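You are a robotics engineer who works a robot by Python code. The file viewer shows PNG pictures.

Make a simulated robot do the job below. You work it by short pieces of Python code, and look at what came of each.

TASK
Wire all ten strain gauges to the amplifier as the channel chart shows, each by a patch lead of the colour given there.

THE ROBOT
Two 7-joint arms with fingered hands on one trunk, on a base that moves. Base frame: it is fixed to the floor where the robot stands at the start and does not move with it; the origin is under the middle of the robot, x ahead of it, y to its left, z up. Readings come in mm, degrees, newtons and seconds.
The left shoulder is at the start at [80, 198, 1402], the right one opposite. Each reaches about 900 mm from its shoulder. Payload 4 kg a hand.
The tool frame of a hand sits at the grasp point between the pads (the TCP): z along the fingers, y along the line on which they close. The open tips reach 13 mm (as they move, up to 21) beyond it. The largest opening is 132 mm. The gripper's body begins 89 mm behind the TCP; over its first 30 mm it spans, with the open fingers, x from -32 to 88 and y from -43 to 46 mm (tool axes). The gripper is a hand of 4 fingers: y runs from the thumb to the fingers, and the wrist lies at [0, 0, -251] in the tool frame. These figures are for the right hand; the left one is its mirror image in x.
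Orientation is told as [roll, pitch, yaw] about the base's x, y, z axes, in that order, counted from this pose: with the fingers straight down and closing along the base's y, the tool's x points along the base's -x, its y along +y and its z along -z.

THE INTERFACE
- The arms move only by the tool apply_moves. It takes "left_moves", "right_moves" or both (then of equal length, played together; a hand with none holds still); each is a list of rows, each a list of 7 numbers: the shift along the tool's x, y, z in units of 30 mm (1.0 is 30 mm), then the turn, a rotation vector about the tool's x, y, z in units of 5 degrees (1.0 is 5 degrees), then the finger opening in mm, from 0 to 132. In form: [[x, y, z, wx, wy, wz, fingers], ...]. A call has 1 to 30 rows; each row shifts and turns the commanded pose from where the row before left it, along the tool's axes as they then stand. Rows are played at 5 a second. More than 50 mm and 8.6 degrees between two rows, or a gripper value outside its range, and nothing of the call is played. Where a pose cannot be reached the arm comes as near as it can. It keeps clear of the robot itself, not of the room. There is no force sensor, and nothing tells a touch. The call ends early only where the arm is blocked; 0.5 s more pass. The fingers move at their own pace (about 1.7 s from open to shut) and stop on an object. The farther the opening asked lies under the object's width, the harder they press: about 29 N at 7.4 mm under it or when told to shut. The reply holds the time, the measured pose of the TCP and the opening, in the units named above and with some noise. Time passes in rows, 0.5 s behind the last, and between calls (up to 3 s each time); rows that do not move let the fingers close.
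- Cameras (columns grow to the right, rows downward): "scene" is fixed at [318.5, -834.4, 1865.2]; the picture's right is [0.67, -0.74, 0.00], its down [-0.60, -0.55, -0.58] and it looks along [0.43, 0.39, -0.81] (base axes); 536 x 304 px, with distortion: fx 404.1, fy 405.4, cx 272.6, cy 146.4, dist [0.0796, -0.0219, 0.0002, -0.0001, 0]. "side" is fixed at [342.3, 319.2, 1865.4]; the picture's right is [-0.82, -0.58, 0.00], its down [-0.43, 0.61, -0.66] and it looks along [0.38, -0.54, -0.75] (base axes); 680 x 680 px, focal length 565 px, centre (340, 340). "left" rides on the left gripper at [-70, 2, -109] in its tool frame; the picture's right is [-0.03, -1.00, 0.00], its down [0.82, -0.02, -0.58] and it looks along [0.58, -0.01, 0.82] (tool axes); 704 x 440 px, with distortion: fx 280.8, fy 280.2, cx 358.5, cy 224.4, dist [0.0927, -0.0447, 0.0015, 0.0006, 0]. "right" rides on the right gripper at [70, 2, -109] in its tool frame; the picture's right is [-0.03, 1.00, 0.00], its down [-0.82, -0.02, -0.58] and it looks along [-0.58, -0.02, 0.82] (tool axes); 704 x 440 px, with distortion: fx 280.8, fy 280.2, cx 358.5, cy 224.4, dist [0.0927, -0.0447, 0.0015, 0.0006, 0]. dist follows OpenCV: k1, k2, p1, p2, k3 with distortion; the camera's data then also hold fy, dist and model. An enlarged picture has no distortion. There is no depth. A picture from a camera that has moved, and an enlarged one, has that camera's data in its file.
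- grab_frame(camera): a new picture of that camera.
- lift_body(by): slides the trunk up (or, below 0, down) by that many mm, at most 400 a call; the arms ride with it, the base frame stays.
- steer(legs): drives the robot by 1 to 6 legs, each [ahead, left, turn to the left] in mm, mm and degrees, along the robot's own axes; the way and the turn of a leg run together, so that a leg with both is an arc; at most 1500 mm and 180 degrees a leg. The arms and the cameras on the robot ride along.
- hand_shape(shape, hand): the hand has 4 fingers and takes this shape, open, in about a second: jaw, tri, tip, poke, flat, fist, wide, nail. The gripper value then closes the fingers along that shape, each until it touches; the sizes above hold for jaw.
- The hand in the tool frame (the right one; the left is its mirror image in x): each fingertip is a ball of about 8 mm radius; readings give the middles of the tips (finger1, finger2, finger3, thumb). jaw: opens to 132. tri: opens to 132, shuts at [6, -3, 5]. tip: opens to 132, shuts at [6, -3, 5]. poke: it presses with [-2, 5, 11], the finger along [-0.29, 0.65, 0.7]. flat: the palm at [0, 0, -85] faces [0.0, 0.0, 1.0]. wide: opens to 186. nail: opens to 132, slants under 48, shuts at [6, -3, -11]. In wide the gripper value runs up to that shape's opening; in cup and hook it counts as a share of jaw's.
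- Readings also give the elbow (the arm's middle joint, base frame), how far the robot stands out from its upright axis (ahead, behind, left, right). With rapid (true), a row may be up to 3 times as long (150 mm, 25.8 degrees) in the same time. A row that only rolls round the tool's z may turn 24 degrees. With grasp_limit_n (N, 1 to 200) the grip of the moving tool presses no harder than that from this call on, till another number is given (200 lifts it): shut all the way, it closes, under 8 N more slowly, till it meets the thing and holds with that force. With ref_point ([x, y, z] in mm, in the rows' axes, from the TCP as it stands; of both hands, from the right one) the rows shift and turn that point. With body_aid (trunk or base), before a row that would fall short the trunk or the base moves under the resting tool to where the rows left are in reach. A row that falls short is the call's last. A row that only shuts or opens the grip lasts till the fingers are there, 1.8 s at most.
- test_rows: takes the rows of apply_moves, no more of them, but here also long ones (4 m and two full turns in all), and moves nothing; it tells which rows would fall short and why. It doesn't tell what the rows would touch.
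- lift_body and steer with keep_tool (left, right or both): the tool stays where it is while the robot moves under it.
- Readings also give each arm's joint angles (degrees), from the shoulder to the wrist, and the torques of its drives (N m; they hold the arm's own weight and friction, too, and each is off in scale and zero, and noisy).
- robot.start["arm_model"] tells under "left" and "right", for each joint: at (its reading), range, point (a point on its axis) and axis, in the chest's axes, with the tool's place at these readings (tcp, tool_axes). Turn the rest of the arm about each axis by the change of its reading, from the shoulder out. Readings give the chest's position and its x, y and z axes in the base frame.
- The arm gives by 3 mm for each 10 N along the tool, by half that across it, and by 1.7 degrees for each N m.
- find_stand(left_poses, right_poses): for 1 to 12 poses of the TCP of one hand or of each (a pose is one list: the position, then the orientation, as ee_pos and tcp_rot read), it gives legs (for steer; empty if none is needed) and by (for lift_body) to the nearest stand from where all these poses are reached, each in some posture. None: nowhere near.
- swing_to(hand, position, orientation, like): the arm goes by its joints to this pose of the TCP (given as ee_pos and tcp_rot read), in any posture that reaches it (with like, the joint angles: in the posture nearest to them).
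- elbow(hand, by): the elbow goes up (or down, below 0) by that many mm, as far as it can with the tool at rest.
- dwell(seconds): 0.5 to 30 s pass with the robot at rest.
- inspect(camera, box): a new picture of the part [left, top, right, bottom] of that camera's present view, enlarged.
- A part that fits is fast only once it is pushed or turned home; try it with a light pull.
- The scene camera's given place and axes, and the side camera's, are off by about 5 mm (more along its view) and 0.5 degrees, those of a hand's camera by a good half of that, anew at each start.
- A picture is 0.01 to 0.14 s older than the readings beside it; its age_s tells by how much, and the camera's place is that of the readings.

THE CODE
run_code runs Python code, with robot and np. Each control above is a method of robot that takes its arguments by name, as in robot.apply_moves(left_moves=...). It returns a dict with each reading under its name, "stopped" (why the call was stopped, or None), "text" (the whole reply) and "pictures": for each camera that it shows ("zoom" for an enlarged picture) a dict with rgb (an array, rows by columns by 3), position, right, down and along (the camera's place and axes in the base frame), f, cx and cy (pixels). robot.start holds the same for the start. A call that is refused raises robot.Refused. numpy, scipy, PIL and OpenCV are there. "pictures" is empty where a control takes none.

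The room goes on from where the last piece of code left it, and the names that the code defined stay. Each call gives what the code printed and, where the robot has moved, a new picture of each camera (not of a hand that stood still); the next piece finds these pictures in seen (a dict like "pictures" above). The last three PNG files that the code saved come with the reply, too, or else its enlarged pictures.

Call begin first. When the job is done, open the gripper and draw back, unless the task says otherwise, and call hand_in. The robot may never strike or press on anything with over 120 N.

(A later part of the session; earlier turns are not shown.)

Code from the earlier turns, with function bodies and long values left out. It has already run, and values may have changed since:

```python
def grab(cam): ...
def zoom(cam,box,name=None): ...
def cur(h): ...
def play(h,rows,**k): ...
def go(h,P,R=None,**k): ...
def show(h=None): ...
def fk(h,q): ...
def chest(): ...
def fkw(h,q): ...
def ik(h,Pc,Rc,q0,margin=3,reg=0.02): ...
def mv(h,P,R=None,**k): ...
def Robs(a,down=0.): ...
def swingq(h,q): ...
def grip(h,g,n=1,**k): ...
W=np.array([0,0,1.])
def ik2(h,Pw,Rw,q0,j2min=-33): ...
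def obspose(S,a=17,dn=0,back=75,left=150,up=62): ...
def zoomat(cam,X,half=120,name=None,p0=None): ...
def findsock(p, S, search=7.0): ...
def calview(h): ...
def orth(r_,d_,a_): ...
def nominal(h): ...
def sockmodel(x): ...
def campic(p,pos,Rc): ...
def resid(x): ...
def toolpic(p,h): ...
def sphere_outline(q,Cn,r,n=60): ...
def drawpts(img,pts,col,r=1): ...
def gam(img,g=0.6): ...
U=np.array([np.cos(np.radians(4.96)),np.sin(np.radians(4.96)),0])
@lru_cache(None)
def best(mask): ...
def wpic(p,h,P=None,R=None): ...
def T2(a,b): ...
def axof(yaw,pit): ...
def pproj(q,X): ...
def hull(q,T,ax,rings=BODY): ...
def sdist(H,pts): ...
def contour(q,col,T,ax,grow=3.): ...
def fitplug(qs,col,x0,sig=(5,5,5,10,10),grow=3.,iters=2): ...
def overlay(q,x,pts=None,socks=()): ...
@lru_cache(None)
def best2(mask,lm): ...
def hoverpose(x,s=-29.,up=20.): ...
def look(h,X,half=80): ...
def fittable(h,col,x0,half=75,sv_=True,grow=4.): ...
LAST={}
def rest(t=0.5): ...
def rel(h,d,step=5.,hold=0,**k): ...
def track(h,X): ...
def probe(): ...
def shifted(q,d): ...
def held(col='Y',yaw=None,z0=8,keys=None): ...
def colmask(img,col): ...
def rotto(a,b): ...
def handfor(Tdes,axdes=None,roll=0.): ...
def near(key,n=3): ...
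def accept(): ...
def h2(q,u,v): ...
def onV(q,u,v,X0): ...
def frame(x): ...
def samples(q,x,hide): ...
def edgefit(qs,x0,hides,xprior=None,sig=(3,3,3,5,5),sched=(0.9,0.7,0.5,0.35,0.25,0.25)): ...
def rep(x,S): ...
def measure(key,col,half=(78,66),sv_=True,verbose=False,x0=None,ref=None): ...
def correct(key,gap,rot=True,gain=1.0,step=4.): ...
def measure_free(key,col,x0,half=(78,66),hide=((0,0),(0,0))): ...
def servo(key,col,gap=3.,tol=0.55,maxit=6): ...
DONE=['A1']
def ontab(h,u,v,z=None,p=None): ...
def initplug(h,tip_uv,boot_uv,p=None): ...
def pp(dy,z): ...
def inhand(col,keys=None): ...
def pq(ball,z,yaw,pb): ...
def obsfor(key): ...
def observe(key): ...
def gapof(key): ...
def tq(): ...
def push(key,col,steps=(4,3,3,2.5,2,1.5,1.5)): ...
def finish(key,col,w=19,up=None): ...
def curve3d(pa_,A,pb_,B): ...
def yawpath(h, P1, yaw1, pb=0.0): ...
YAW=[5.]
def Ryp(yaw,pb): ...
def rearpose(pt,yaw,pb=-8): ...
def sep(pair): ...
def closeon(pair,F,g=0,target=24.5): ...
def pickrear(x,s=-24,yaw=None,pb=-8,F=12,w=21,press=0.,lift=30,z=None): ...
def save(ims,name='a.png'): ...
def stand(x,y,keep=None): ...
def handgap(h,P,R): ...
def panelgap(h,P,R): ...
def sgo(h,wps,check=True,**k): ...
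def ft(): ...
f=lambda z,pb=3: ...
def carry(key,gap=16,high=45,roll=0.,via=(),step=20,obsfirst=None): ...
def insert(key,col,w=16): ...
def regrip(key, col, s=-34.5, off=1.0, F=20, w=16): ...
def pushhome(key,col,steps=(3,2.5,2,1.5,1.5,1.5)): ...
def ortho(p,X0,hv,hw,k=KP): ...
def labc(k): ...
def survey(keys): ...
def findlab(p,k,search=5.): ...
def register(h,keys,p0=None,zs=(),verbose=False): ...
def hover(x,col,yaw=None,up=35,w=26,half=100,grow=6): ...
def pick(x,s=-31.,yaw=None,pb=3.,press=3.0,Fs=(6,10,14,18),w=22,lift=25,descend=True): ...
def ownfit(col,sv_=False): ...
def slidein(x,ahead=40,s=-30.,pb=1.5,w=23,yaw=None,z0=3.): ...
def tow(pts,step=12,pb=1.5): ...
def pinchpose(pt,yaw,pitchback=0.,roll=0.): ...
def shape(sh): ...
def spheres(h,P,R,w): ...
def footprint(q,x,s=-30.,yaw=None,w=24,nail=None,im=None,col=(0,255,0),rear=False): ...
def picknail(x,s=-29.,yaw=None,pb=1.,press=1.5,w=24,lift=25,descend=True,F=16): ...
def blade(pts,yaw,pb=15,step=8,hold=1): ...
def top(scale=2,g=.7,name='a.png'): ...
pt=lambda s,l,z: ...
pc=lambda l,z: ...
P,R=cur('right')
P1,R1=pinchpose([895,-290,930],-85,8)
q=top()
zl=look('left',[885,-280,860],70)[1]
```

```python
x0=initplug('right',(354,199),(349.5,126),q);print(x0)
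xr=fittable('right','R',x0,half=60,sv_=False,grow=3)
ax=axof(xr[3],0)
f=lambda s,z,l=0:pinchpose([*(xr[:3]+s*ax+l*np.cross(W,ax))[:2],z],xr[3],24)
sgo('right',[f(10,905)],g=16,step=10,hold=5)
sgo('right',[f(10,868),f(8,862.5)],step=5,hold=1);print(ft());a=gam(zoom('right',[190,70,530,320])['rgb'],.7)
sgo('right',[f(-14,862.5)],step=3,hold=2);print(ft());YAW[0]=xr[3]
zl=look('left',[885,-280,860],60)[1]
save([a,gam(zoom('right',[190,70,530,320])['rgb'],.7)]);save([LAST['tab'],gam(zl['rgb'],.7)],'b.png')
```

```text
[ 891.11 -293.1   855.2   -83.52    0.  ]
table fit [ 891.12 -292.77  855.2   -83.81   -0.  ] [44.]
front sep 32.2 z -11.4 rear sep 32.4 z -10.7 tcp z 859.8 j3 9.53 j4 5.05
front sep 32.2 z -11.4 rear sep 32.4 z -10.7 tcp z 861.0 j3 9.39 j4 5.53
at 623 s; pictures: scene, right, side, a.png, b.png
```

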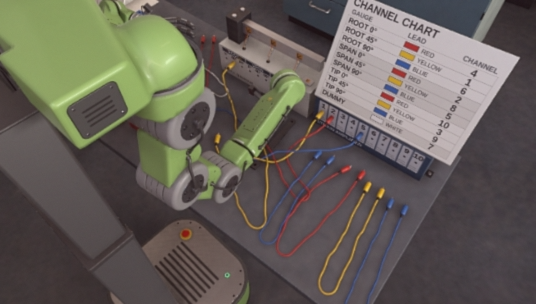

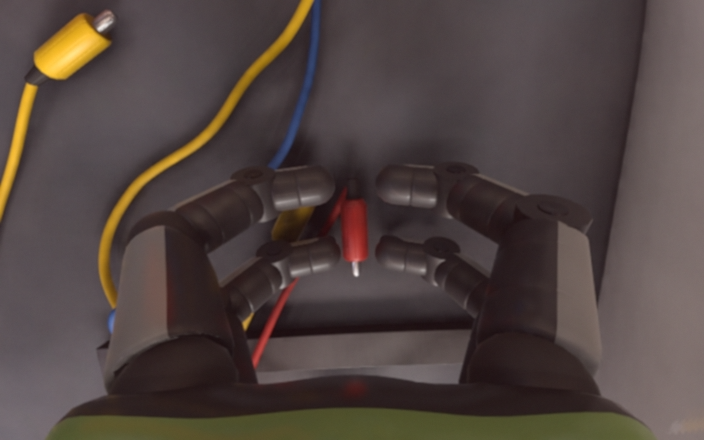

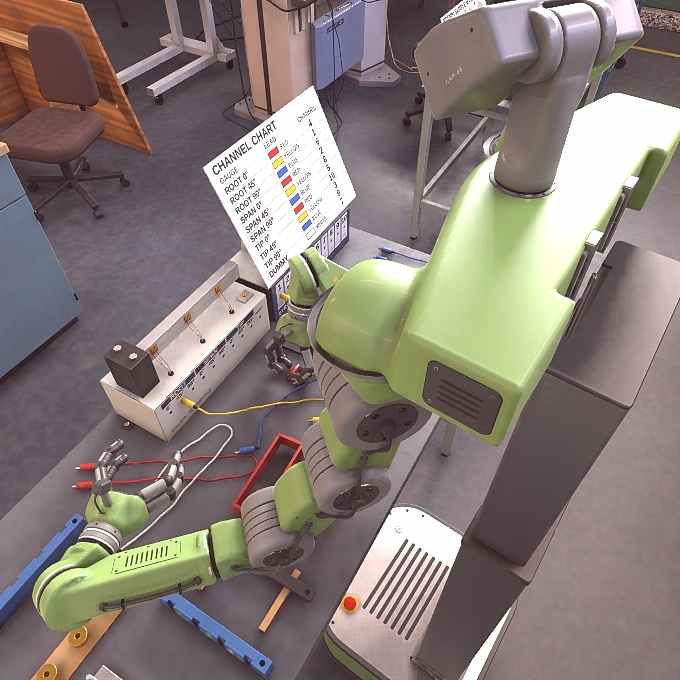

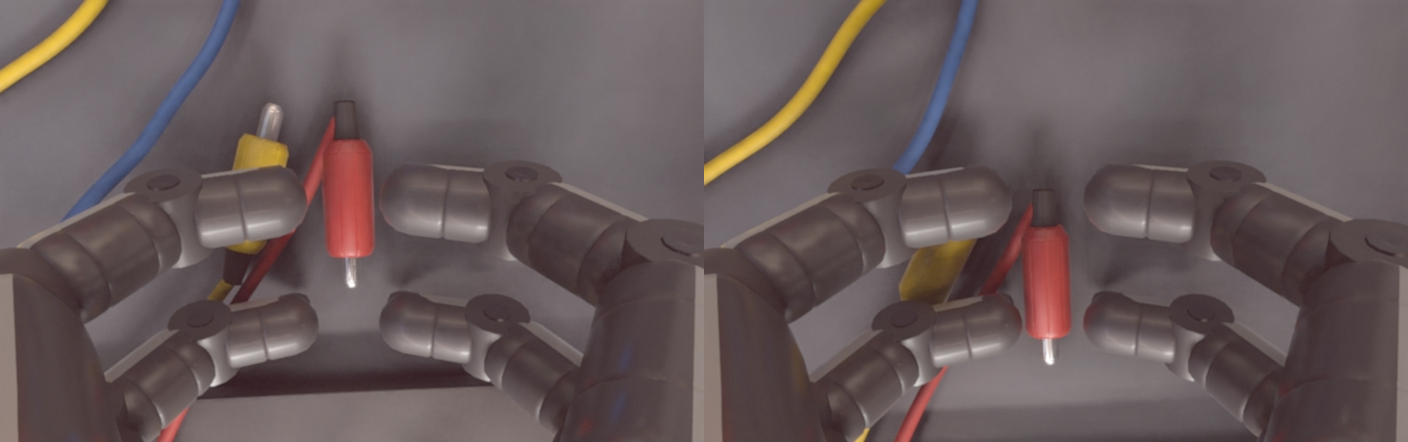

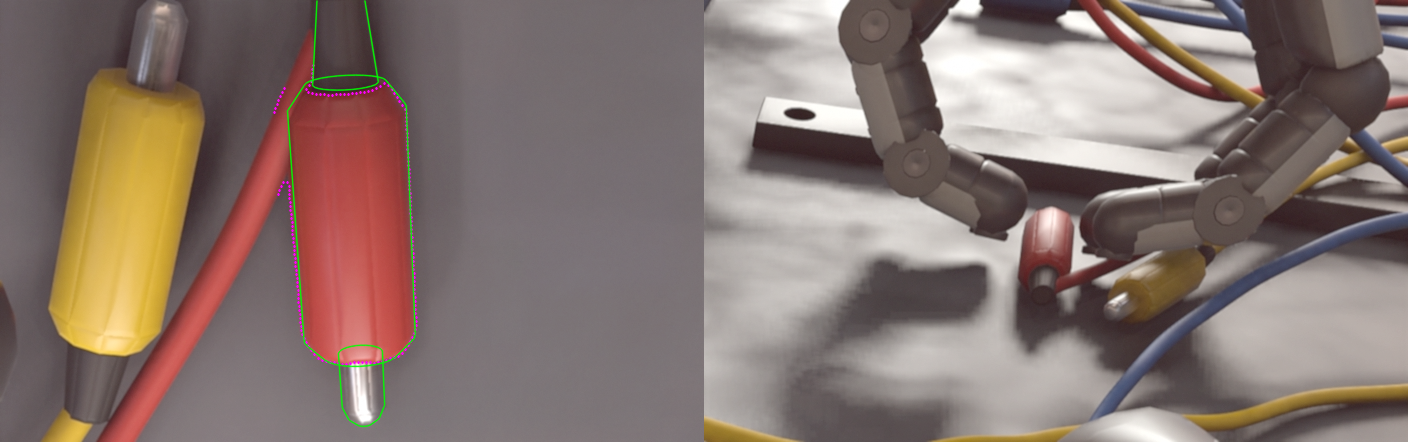

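```python
sgo('right',[f(-18,862.5,-0.5),f(-18,859.0,-0.5)],step=3,hold=1);print(ft())
grip('right',0,2,grasp_limit_n=5);rest(1.0);print(ft())
grip('right',0,2,grasp_limit_n=9);rest(.6);print(ft())
rel('right',[6,0,16],step=4,hold=2);print(ft())
zl=look('left',[890,-280,870],60)[1]
save([gam(zoom('right',[190,70,530,320])['rgb'],.7),gam(zl['rgb'],.7)])
```

```text
front sep 32.2 z -11.4 rear sep 32.4 z -10.7 tcp z 855.6 j3 8.45 j4 4.9
front sep 25.3 z -11.7 rear sep 11.9 z -9.4 tcp z 856.3 j3 8.91 j4 4.59
front sep 25.3 z -11.7 rear sep 11.9 z -9.4 tcp z 856.2 j3 8.79 j4 5.15
front sep 25.3 z -11.7 rear sep 11.9 z -9.4 tcp z 870.9 j3 9.85 j4 5.41
at 630 s; pictures: scene, right, side, a.png
```

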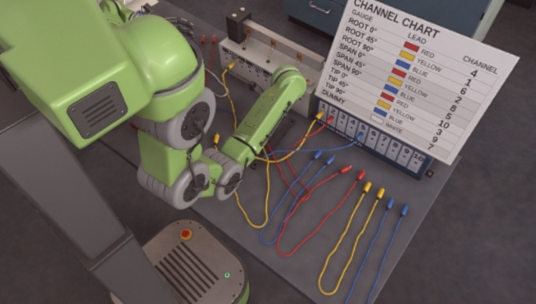

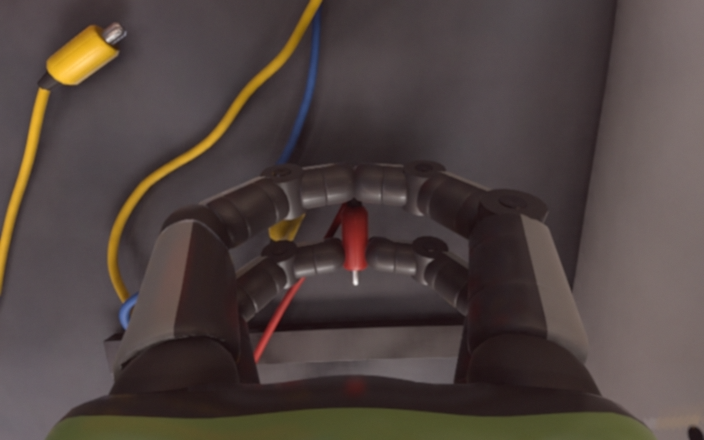

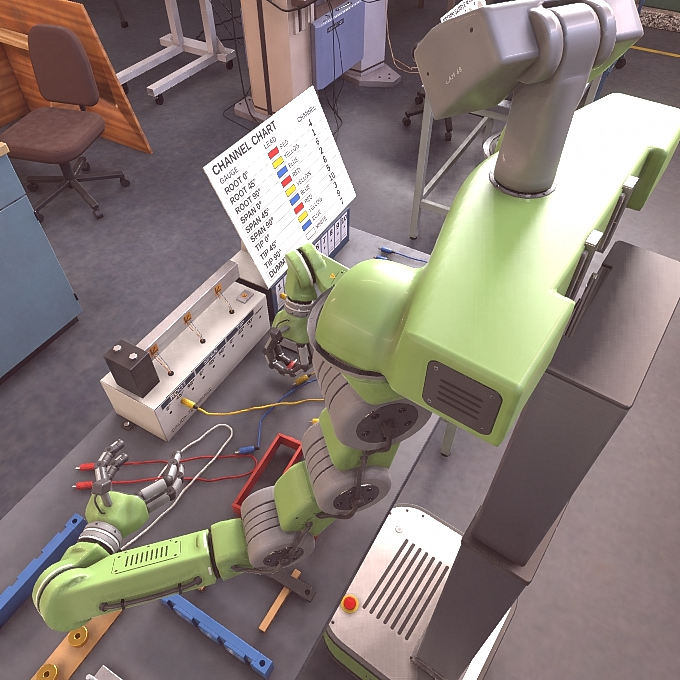

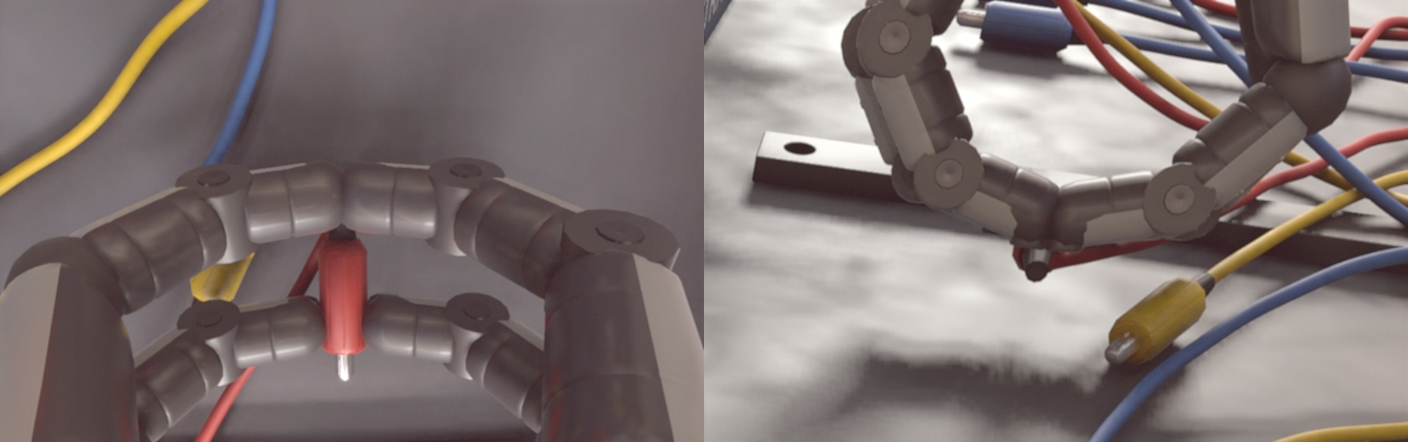

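```python
B=np.array([888.,-245,0])
wp=[pinchpose([*(B+28*axof(y_,0))[:2],878],y_,24) for y_ in(-55,-25,5,35,62)]
sgo('right',wp,step=10,astep=6,hold=0);YAW[0]=62;print(ft())
sgo('right',[pinchpose([922,-180,876],62,24)],step=8,hold=2);print(ft())
a=gam(zoom('right',[120,0,600,320])['rgb'],.7)
sgo('right',[pinchpose([922,-181,860],62,24)],step=4,hold=2);print(ft())
grip('right',22,2,grasp_limit_n=200);rest(.5)
b=gam(zoom('right',[120,0,600,320])['rgb'],.7)
save([a,b])
```

```text
front sep 24.3 z -11.9 rear sep 11.9 z -9.4 tcp z 876.6 j3 11.38 j4 5.19
front sep 24.3 z -11.9 rear sep 11.9 z -9.4 tcp z 873.0 j3 11.52 j4 5.21
front sep 24.3 z -11.9 rear sep 11.9 z -9.4 tcp z 858.4 j3 11.29 j4 5.48
at 641 s; pictures: scene, right, side, a.png
```

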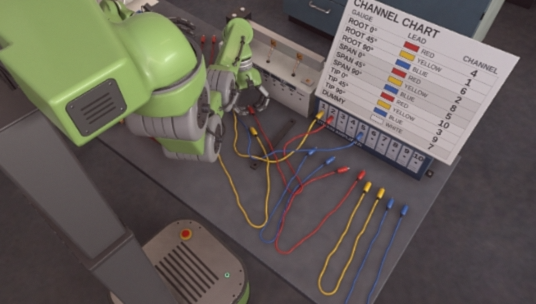

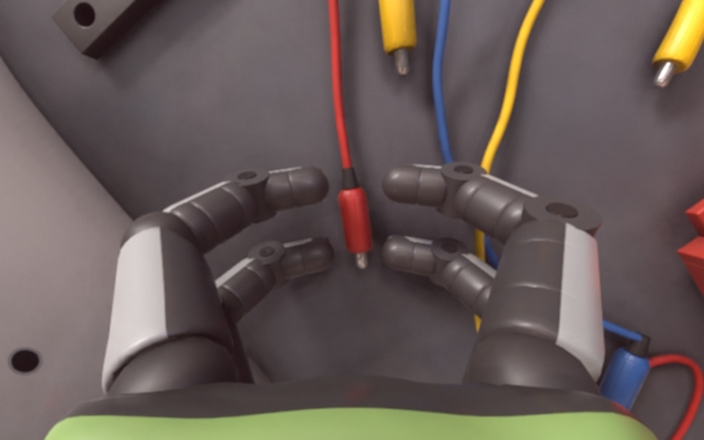

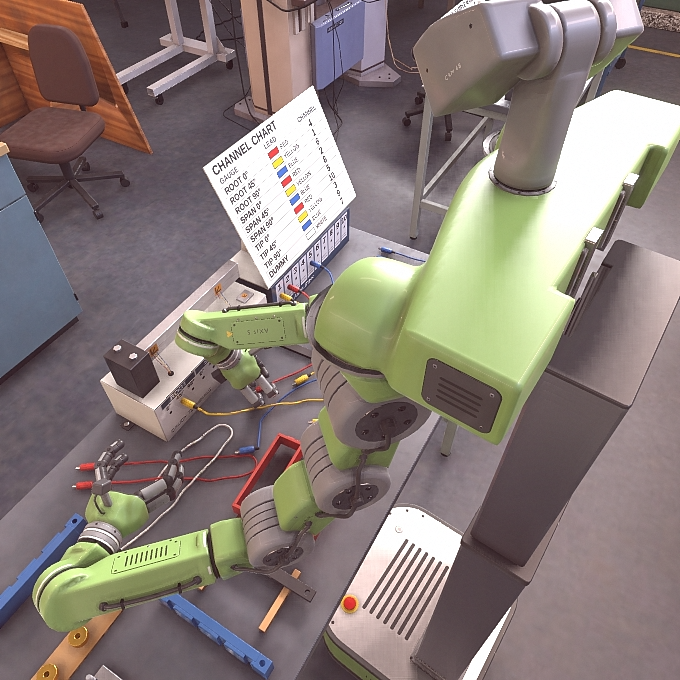

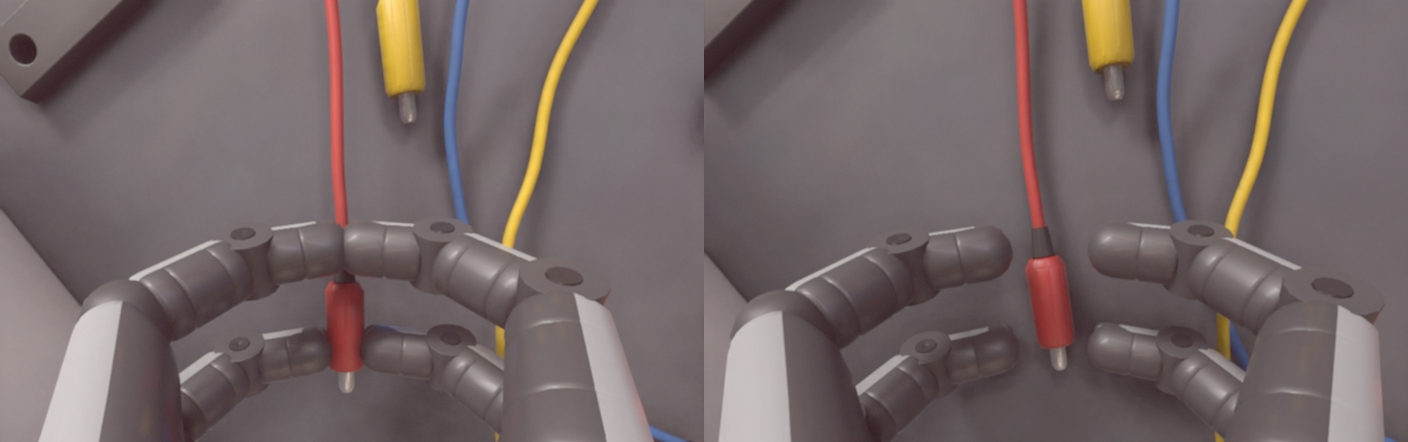

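```python
q=wpic(grab('right'),'right')
x0=initplug('right',(362,268),(348,168),q);print(x0)
xr=fittable('right','R',x0,half=75,sv_=False,grow=4)
pt_=np.array([xr[0],xr[1],0])-31*axof(xr[3],0)
sgo('right',[pinchpose([pt_[0],pt_[1],868],xr[3],1)],step=5,astep=5,hold=2);YAW[0]=xr[3]
xr=fittable('right','R',xr,half=75,sv_=False,grow=4);save([LAST['tab']],'b.png')
print(picknail(xr,s=-31,descend=False))
```

```text
[ 923.63 -170.84  855.2    67.98    0.  ]
table fit [ 923.25 -170.92  855.2    68.45   -0.  ] [71.]
table fit [ 923.26 -170.57  855.2    68.56   -0.  ] [53.]
down front sep 38.4 z -10.8 rear sep 37.4 z -10.2 tcp z 847.0 j3 10.95 j4 4.95
5N front sep 24.9 z -10.9 rear sep 14.1 z -10.1 tcp z 847.3 j3 11.1 j4 5.93
9N front sep 24.1 z -11.1 rear sep 14.1 z -10.1 tcp z 847.3 j3 11.26 j4 5.61
up front sep 24.1 z -11.1 rear sep 14.1 z -10.1 tcp z 872.3 j3 10.87 j4 5.03
firm front sep 24.1 z -12.2 rear sep 14.1 z -10.1 tcp z 872.3 j3 11.5 j4 5.25
True
at 651 s; pictures: scene, right, side, b.png, a.png
```

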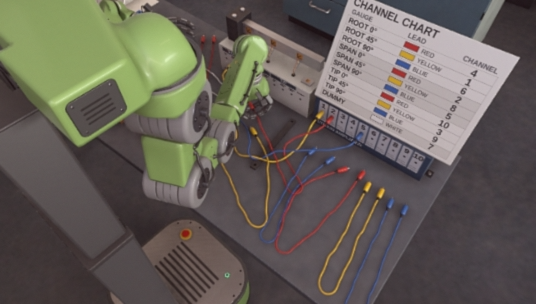

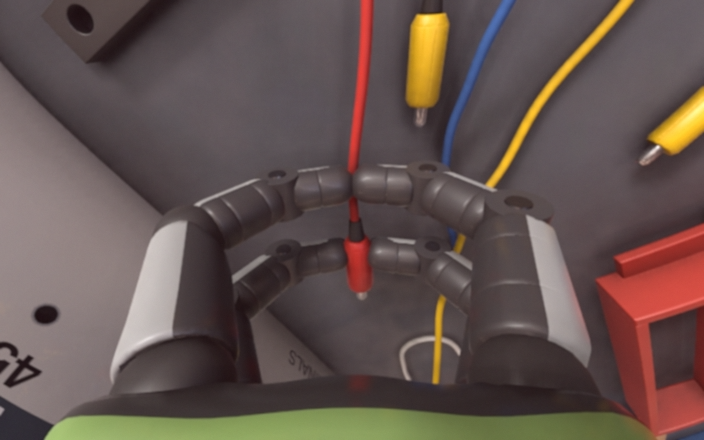

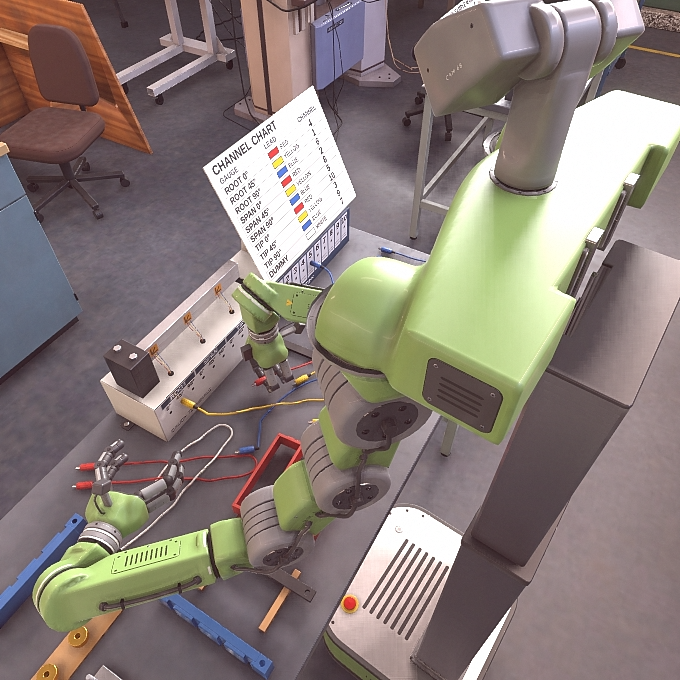

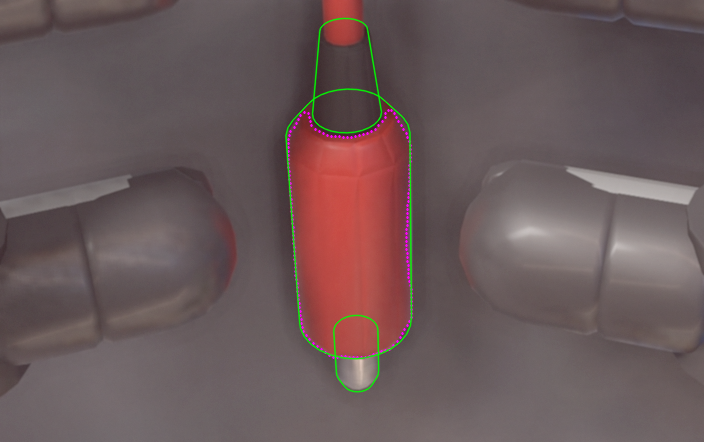

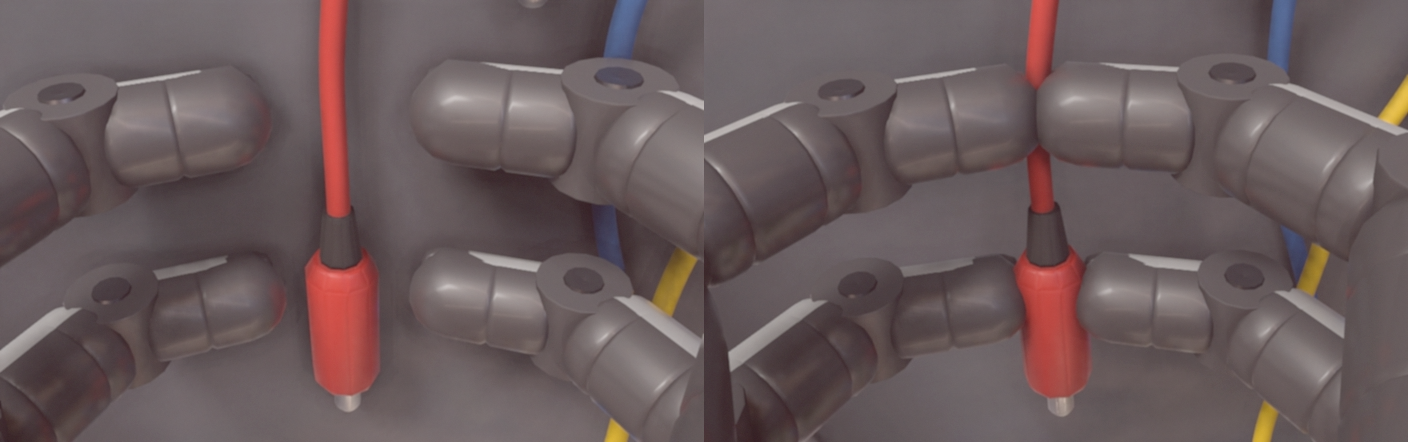

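```python
sgo('right',[pinchpose([912,-160,940],50,1)],step=15,hold=0)
carry('G4',roll=22,obsfirst=False)
x=measure('G4','R')
```

```text
left [894.1, 28.9, 970.7] [0.0, -82.1, -70.4] w 91.1 q [45.5, 0.9, 16.7, 69.4, 144.5, -153.3, 57.4] el [595.3, 45.5, 1058.7]
base [452.3, -210.6, -0.2] chest [456.4, -210.4, 1375.5] t 658.5
front sep 24.1 z -12.2 rear sep 14.1 z -10.1 tcp z 911.8 j3 11.12 j4 5.98
G4 gap 15.38 left -3.19 up 2.79 yaw 0.26 pitch 2.34 [[51, 13, 27], [21, 23, 19]] tip/tool [-49.    0.8  -9.7] socks G3G4 8 / G3g3G4g4G5g5 10
at 660 s; pictures: scene, right, left, side, a.png
```

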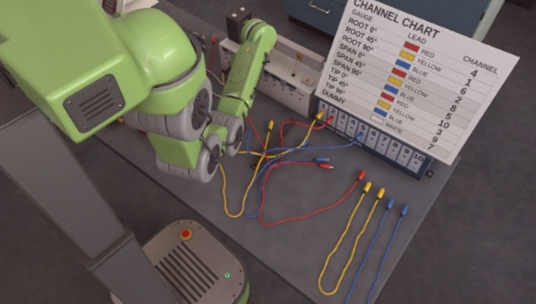

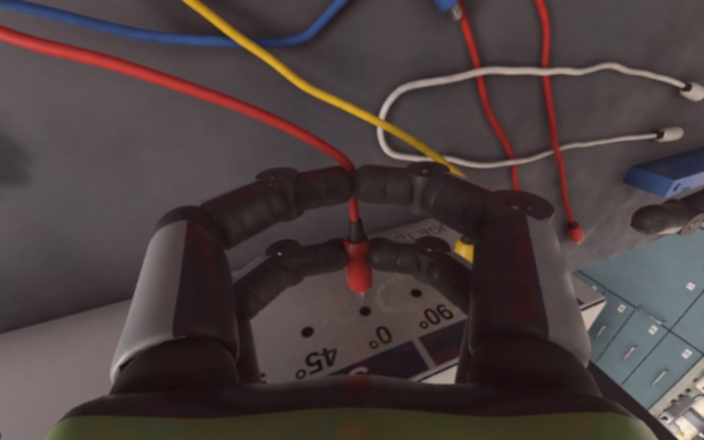

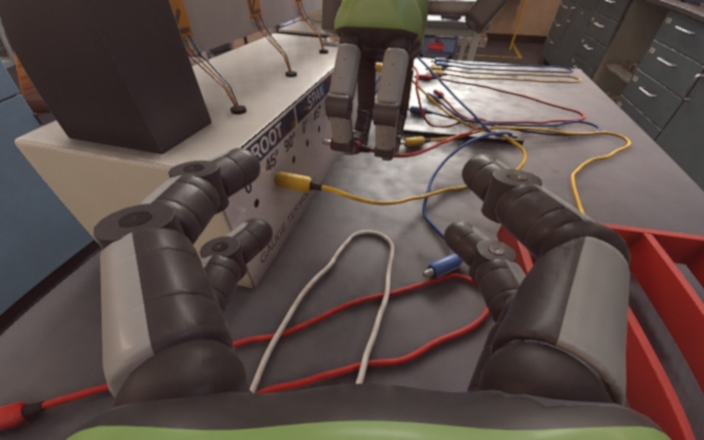

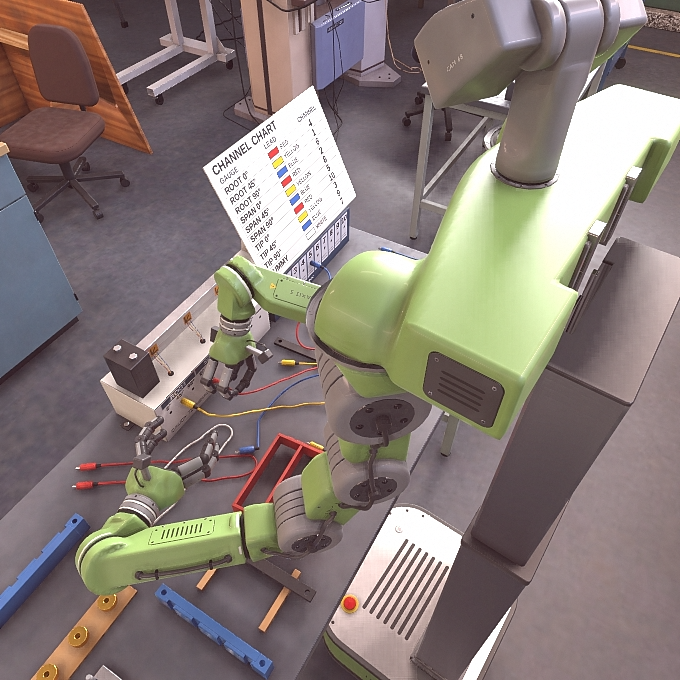

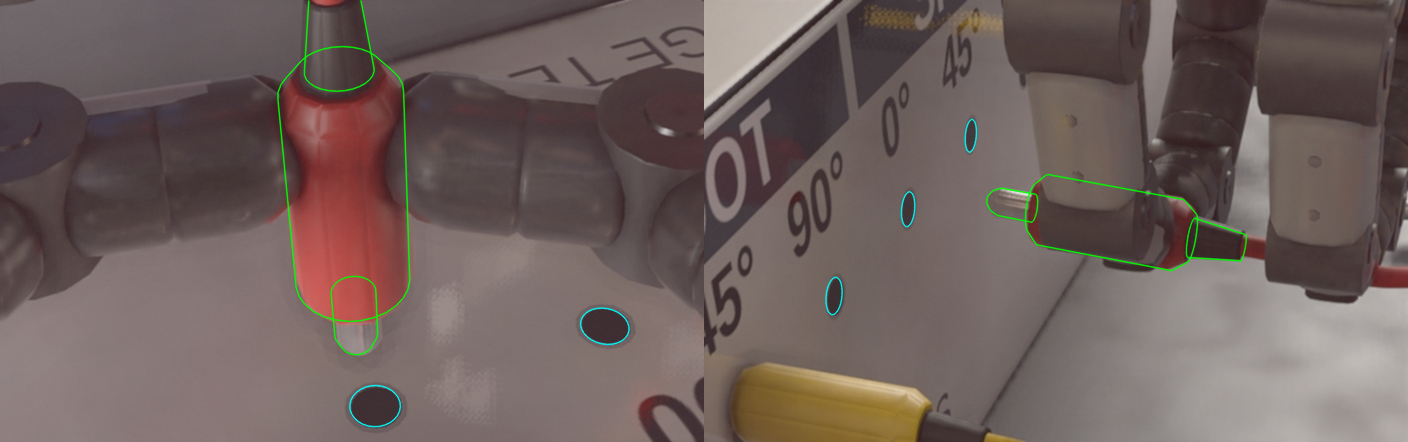

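```python
print(insert('G4','R',w=22));print(DONE)
```

```text
G4 gap 6.85 left -0.16 up -0.24 yaw 0.17 pitch -0.33 [[60, 15, 33], [28, 24, 16]] tip/tool [-48.9   0.8  -9.9] socks G3G4 9 / G3g3G4g4 7
G4 gap 2.94 left 0.74 up -0.36 yaw -0.04 pitch -0.26 [[59, 13, 31], [25, 18, 32]] tip/tool [-49.6   0.7  -9.3] socks G3G4 9 / G3g3G4g4 7
G4 gap 2.37 left 0.02 up 0.09 yaw 0.02 pitch -0.15 [[60, 12, 35], [22, 17, 32]] tip/tool [-49.7   0.7  -9.2] socks  5 / G3g3G4g4 7
G4 gap -2.46 left -0.13 up -0.44 yaw -0.31 pitch -0.22 [[55, 1, 29], [22, 5, 31]] tip/tool [-50.    0.7  -9.2] socks  4 / g2G3g3 5
    cmd 4.0 j2 21.2 j6 -0.48 j1 0.9 sep 24.1
G4 gap -4.85 left 0.03 up -1.29 yaw 0.53 pitch -1.56 [[59, 0, 27], [23, 2, 30]] tip/tool [-50.2   0.9  -8.1] socks  4 / g2G3g3G6 6
    cmd 7.0 j2 23.0 j6 -0.86 j1 1.9 sep 24.1
G4 gap -6.58 left 0.17 up -1.62 yaw 1.01 pitch -1.71 [[57, 0, 33], [20, 0, 28]] tip/tool [-50.    1.1  -7.9] socks  4 / g2G3g3G6 6
    cmd 10.0 j2 25.5 j6 -2.02 j1 1.8 sep 24.1
G4 gap -6.61 left -0.05 up -0.70 yaw 0.37 pitch 0.27 [[56, 0, 29], [16, 0, 32]] tip/tool [-49.5   1.1  -9.2] socks  4 / g2G3g3G6 6
    cmd 12.5 j2 26.6 j6 -2.48 j1 2.9 sep 24.1
G4 gap -11.48 left 1.17 up -1.26 yaw 1.73 pitch -0.74 [[60, 0, 34], [14, 0, 29]] tip/tool [-50.6   2.   -8.1] socks  4 / g2G3g3G6 6
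    cmd 14.5 j2 24.1 j6 -1.63 j1 2.6 sep 24.1
G4 gap -10.98 left 0.16 up -1.26 yaw 0.25 pitch -1.61 [[51, 0, 30], [21, 0, 30]] tip/tool [-51.    0.7  -7.9] socks  4 / g2G3g3G6 6
   pull j6 0.99
G4 gap -9.55 left -0.02 up 0.23 yaw 0.91 pitch 0.03 | gap -9.45 left -0.23 up 0.36 yaw 0.48 pitch 0.32 [[99, 0, 20], [102, 0, 23]]
True
['A1', 'G2', 'A2', 'A5', 'G4']
at 672 s; pictures: scene, right, side, a.png
```

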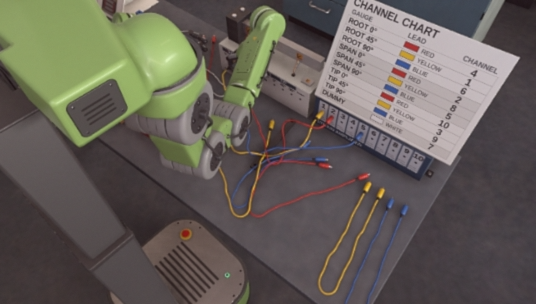

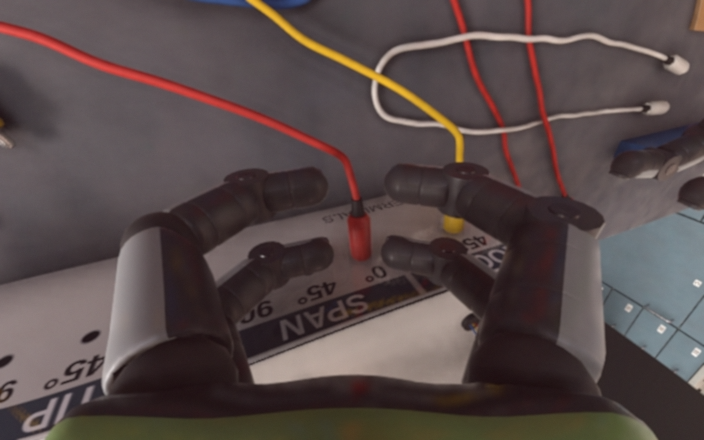

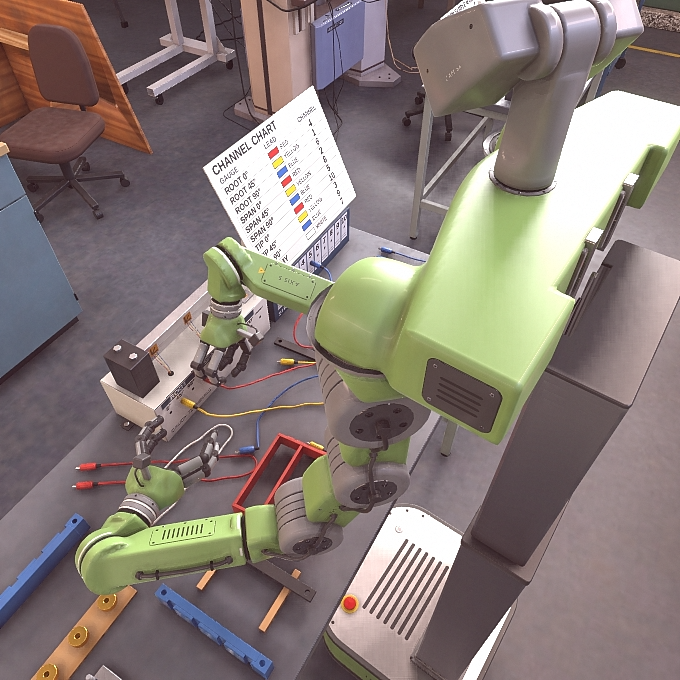

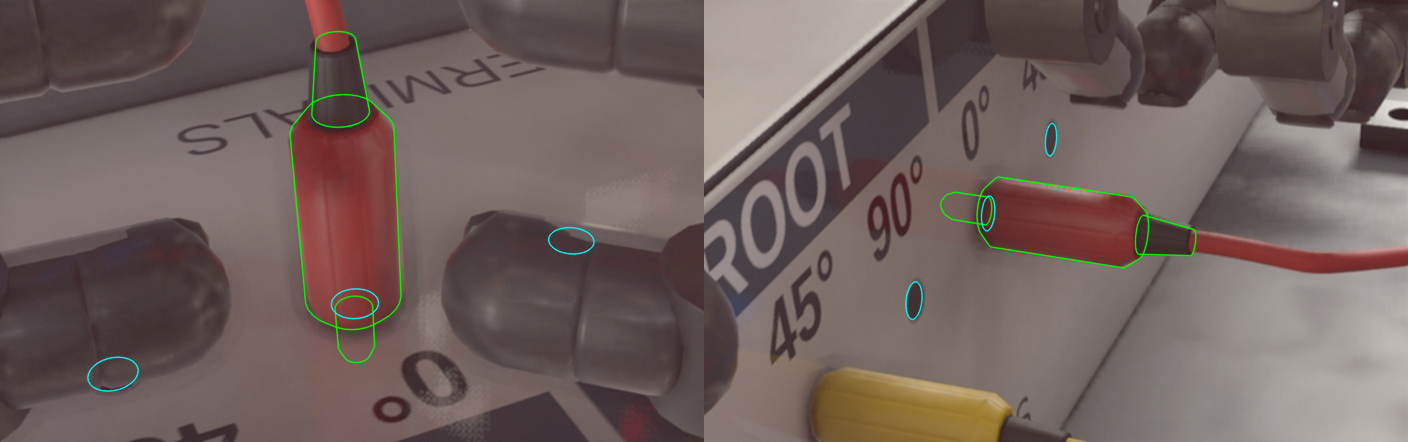

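```python
def away(d=25,u=50):
    P,R=cur('right');sgo('right',[(P-d*U+u*W,R)],step=15,hold=0)
away()
sgo('right',[pinchpose([900,-250,1030],5,0),pinchpose([850,-400,1040],5,10)],g=70,step=30,astep=8,hold=3);YAW[0]=5
q=top()
```

```text
Traceback (most recent call last):
  File "code127", line 4, in <module>
    sgo('right',[pinchpose([900,-250,1030],5,0),pinchpose([850,-400,1040],5,10)],g=70,step=30,astep=8,hold=3);YAW[0]=5
    ~~~^^^^^^^^^^^^^^^^^^^^^^^^^^^^^^^^^^^^^^^^^^^^^^^^^^^^^^^^^^^^^^^^^^^^^^^^^^^^^^^^^^^^^^^^^^^^^^^^^^^^^^
  File "code71", line 33, in sgo
    if not t.startswith('every row'): raise RuntimeError(t[:700])
                                      ^^^^^^^^^^^^^^^^^^^^^^^^^^^
RuntimeError: right hand would fall short: row 7, 8, 9, 10, 11 (row 7: joint 3, 6 at its end (1 is at the shoulder); short by 10.0 mm and 1.0 degrees; no clear posture reaches the last pose from here; it does with the base -141.0 mm ahead and 141.0 to the left; it does with the tool turned by [1.0, -15.0, 0.0] degrees about the base axes; with body_aid the robot looks for a place from which the rows are in reach)
right fingertips at the last pose, as now bent (base frame): [[814.0, -386.0, 1047.0], [849.0, -383.0, 1041.0], [853.0, -421.0, 1041.0], [817.0, -424.0, 1047.0]]
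at 673 s; pictures: scene, right, side
```

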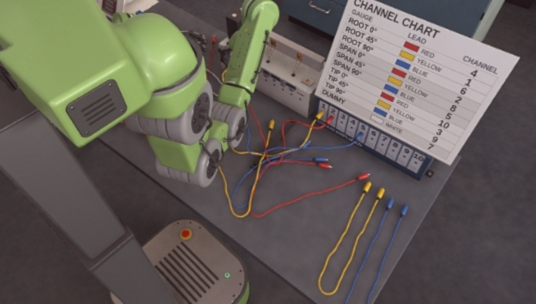

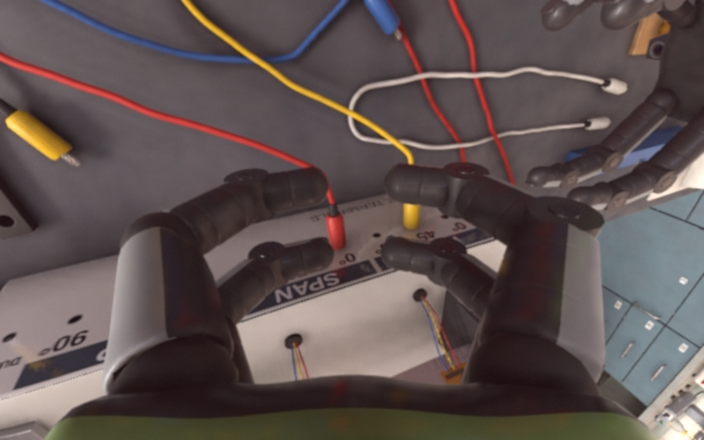

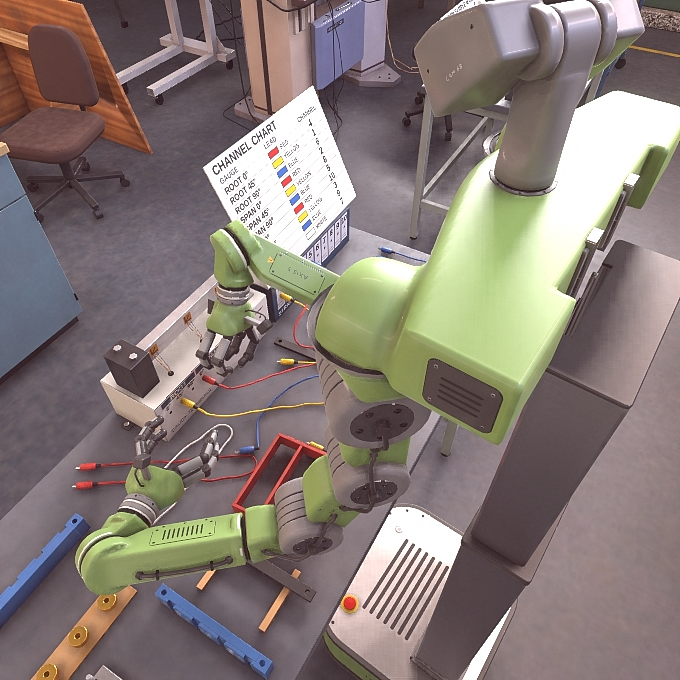

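```python
sgo('right',[pinchpose([915,-250,1000],5,0),pinchpose([890,-390,1000],5,0)],g=70,step=30,astep=8,hold=3);YAW[0]=5
q=top();show('right')
```

```text
right [872.7, -393.9, 989.5] [0.1, 0.3, 4.9] w 69.5 q [-2.8, -38.3, 88.1, 63.9, 117.5, 150.9, 25.2] el [576.1, -407.5, 1153.9]
base [452.3, -210.6, -0.2] chest [454.4, -212.0, 1363.1] t 675.5
at 676 s; pictures: scene, right, side, a.png
```

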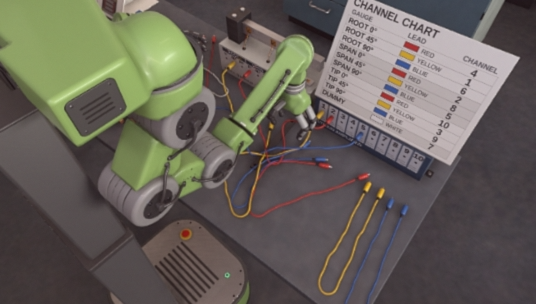

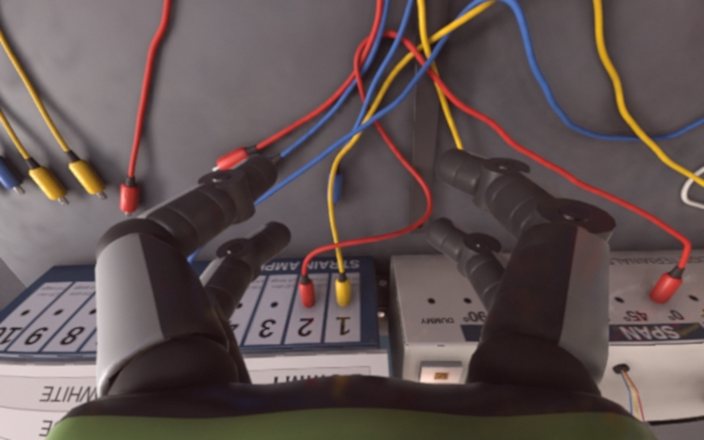

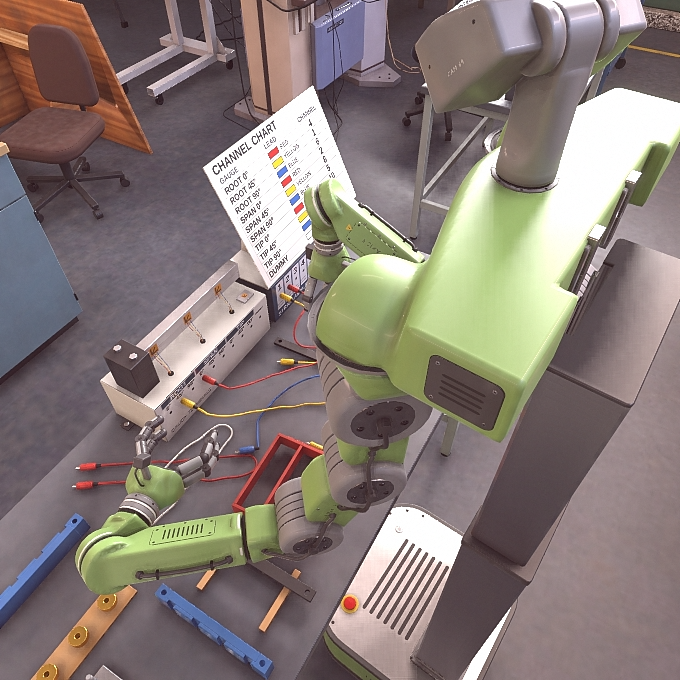

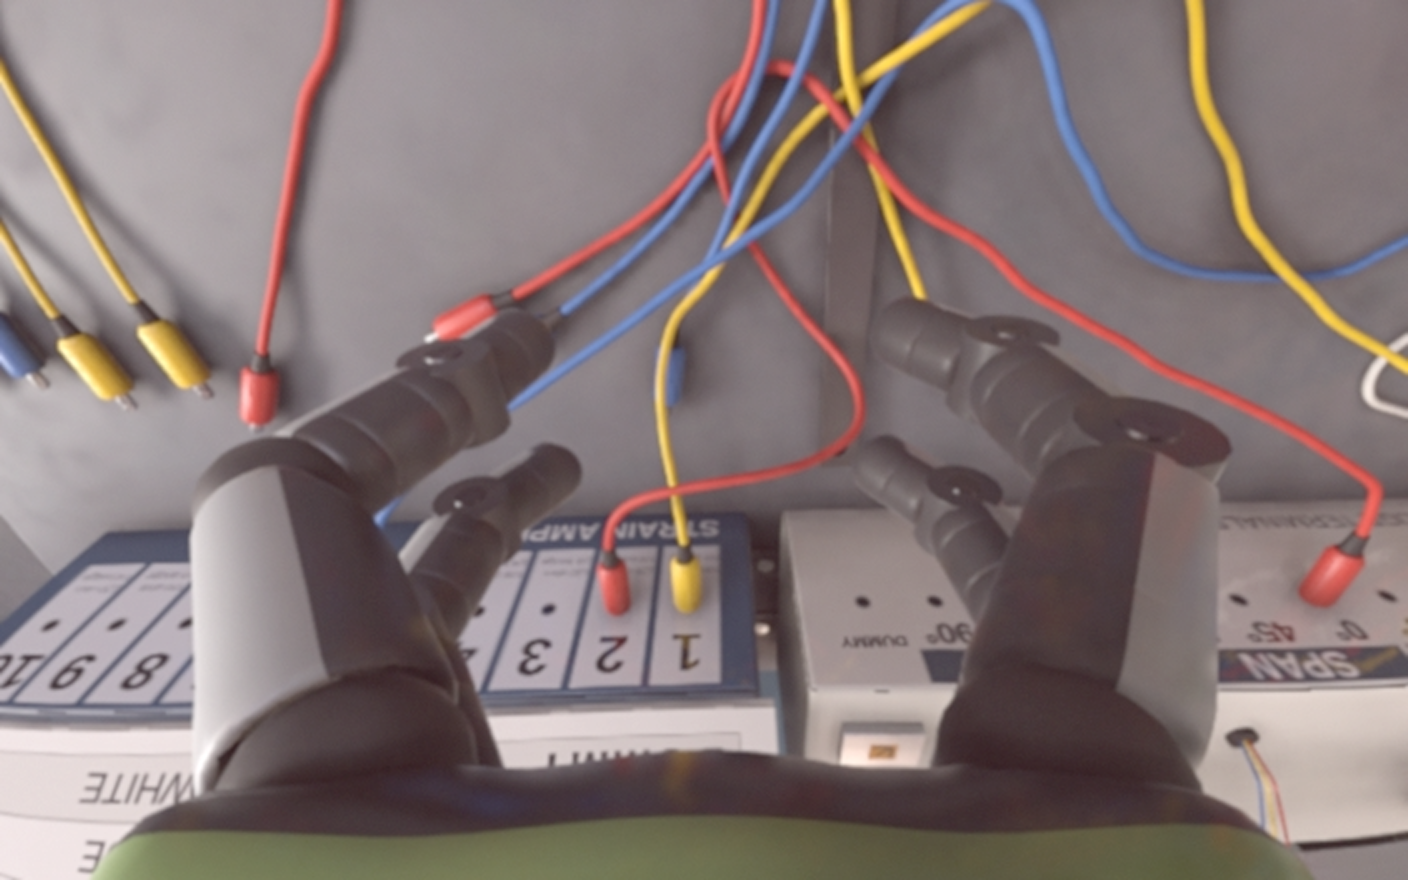

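```python
sgo('right',[pinchpose([905,-295,945],22,3)],g=50,step=20,astep=8,hold=3);YAW[0]=22
q=top()
```

```text
at 677 s; pictures: scene, right, side, a.png
```

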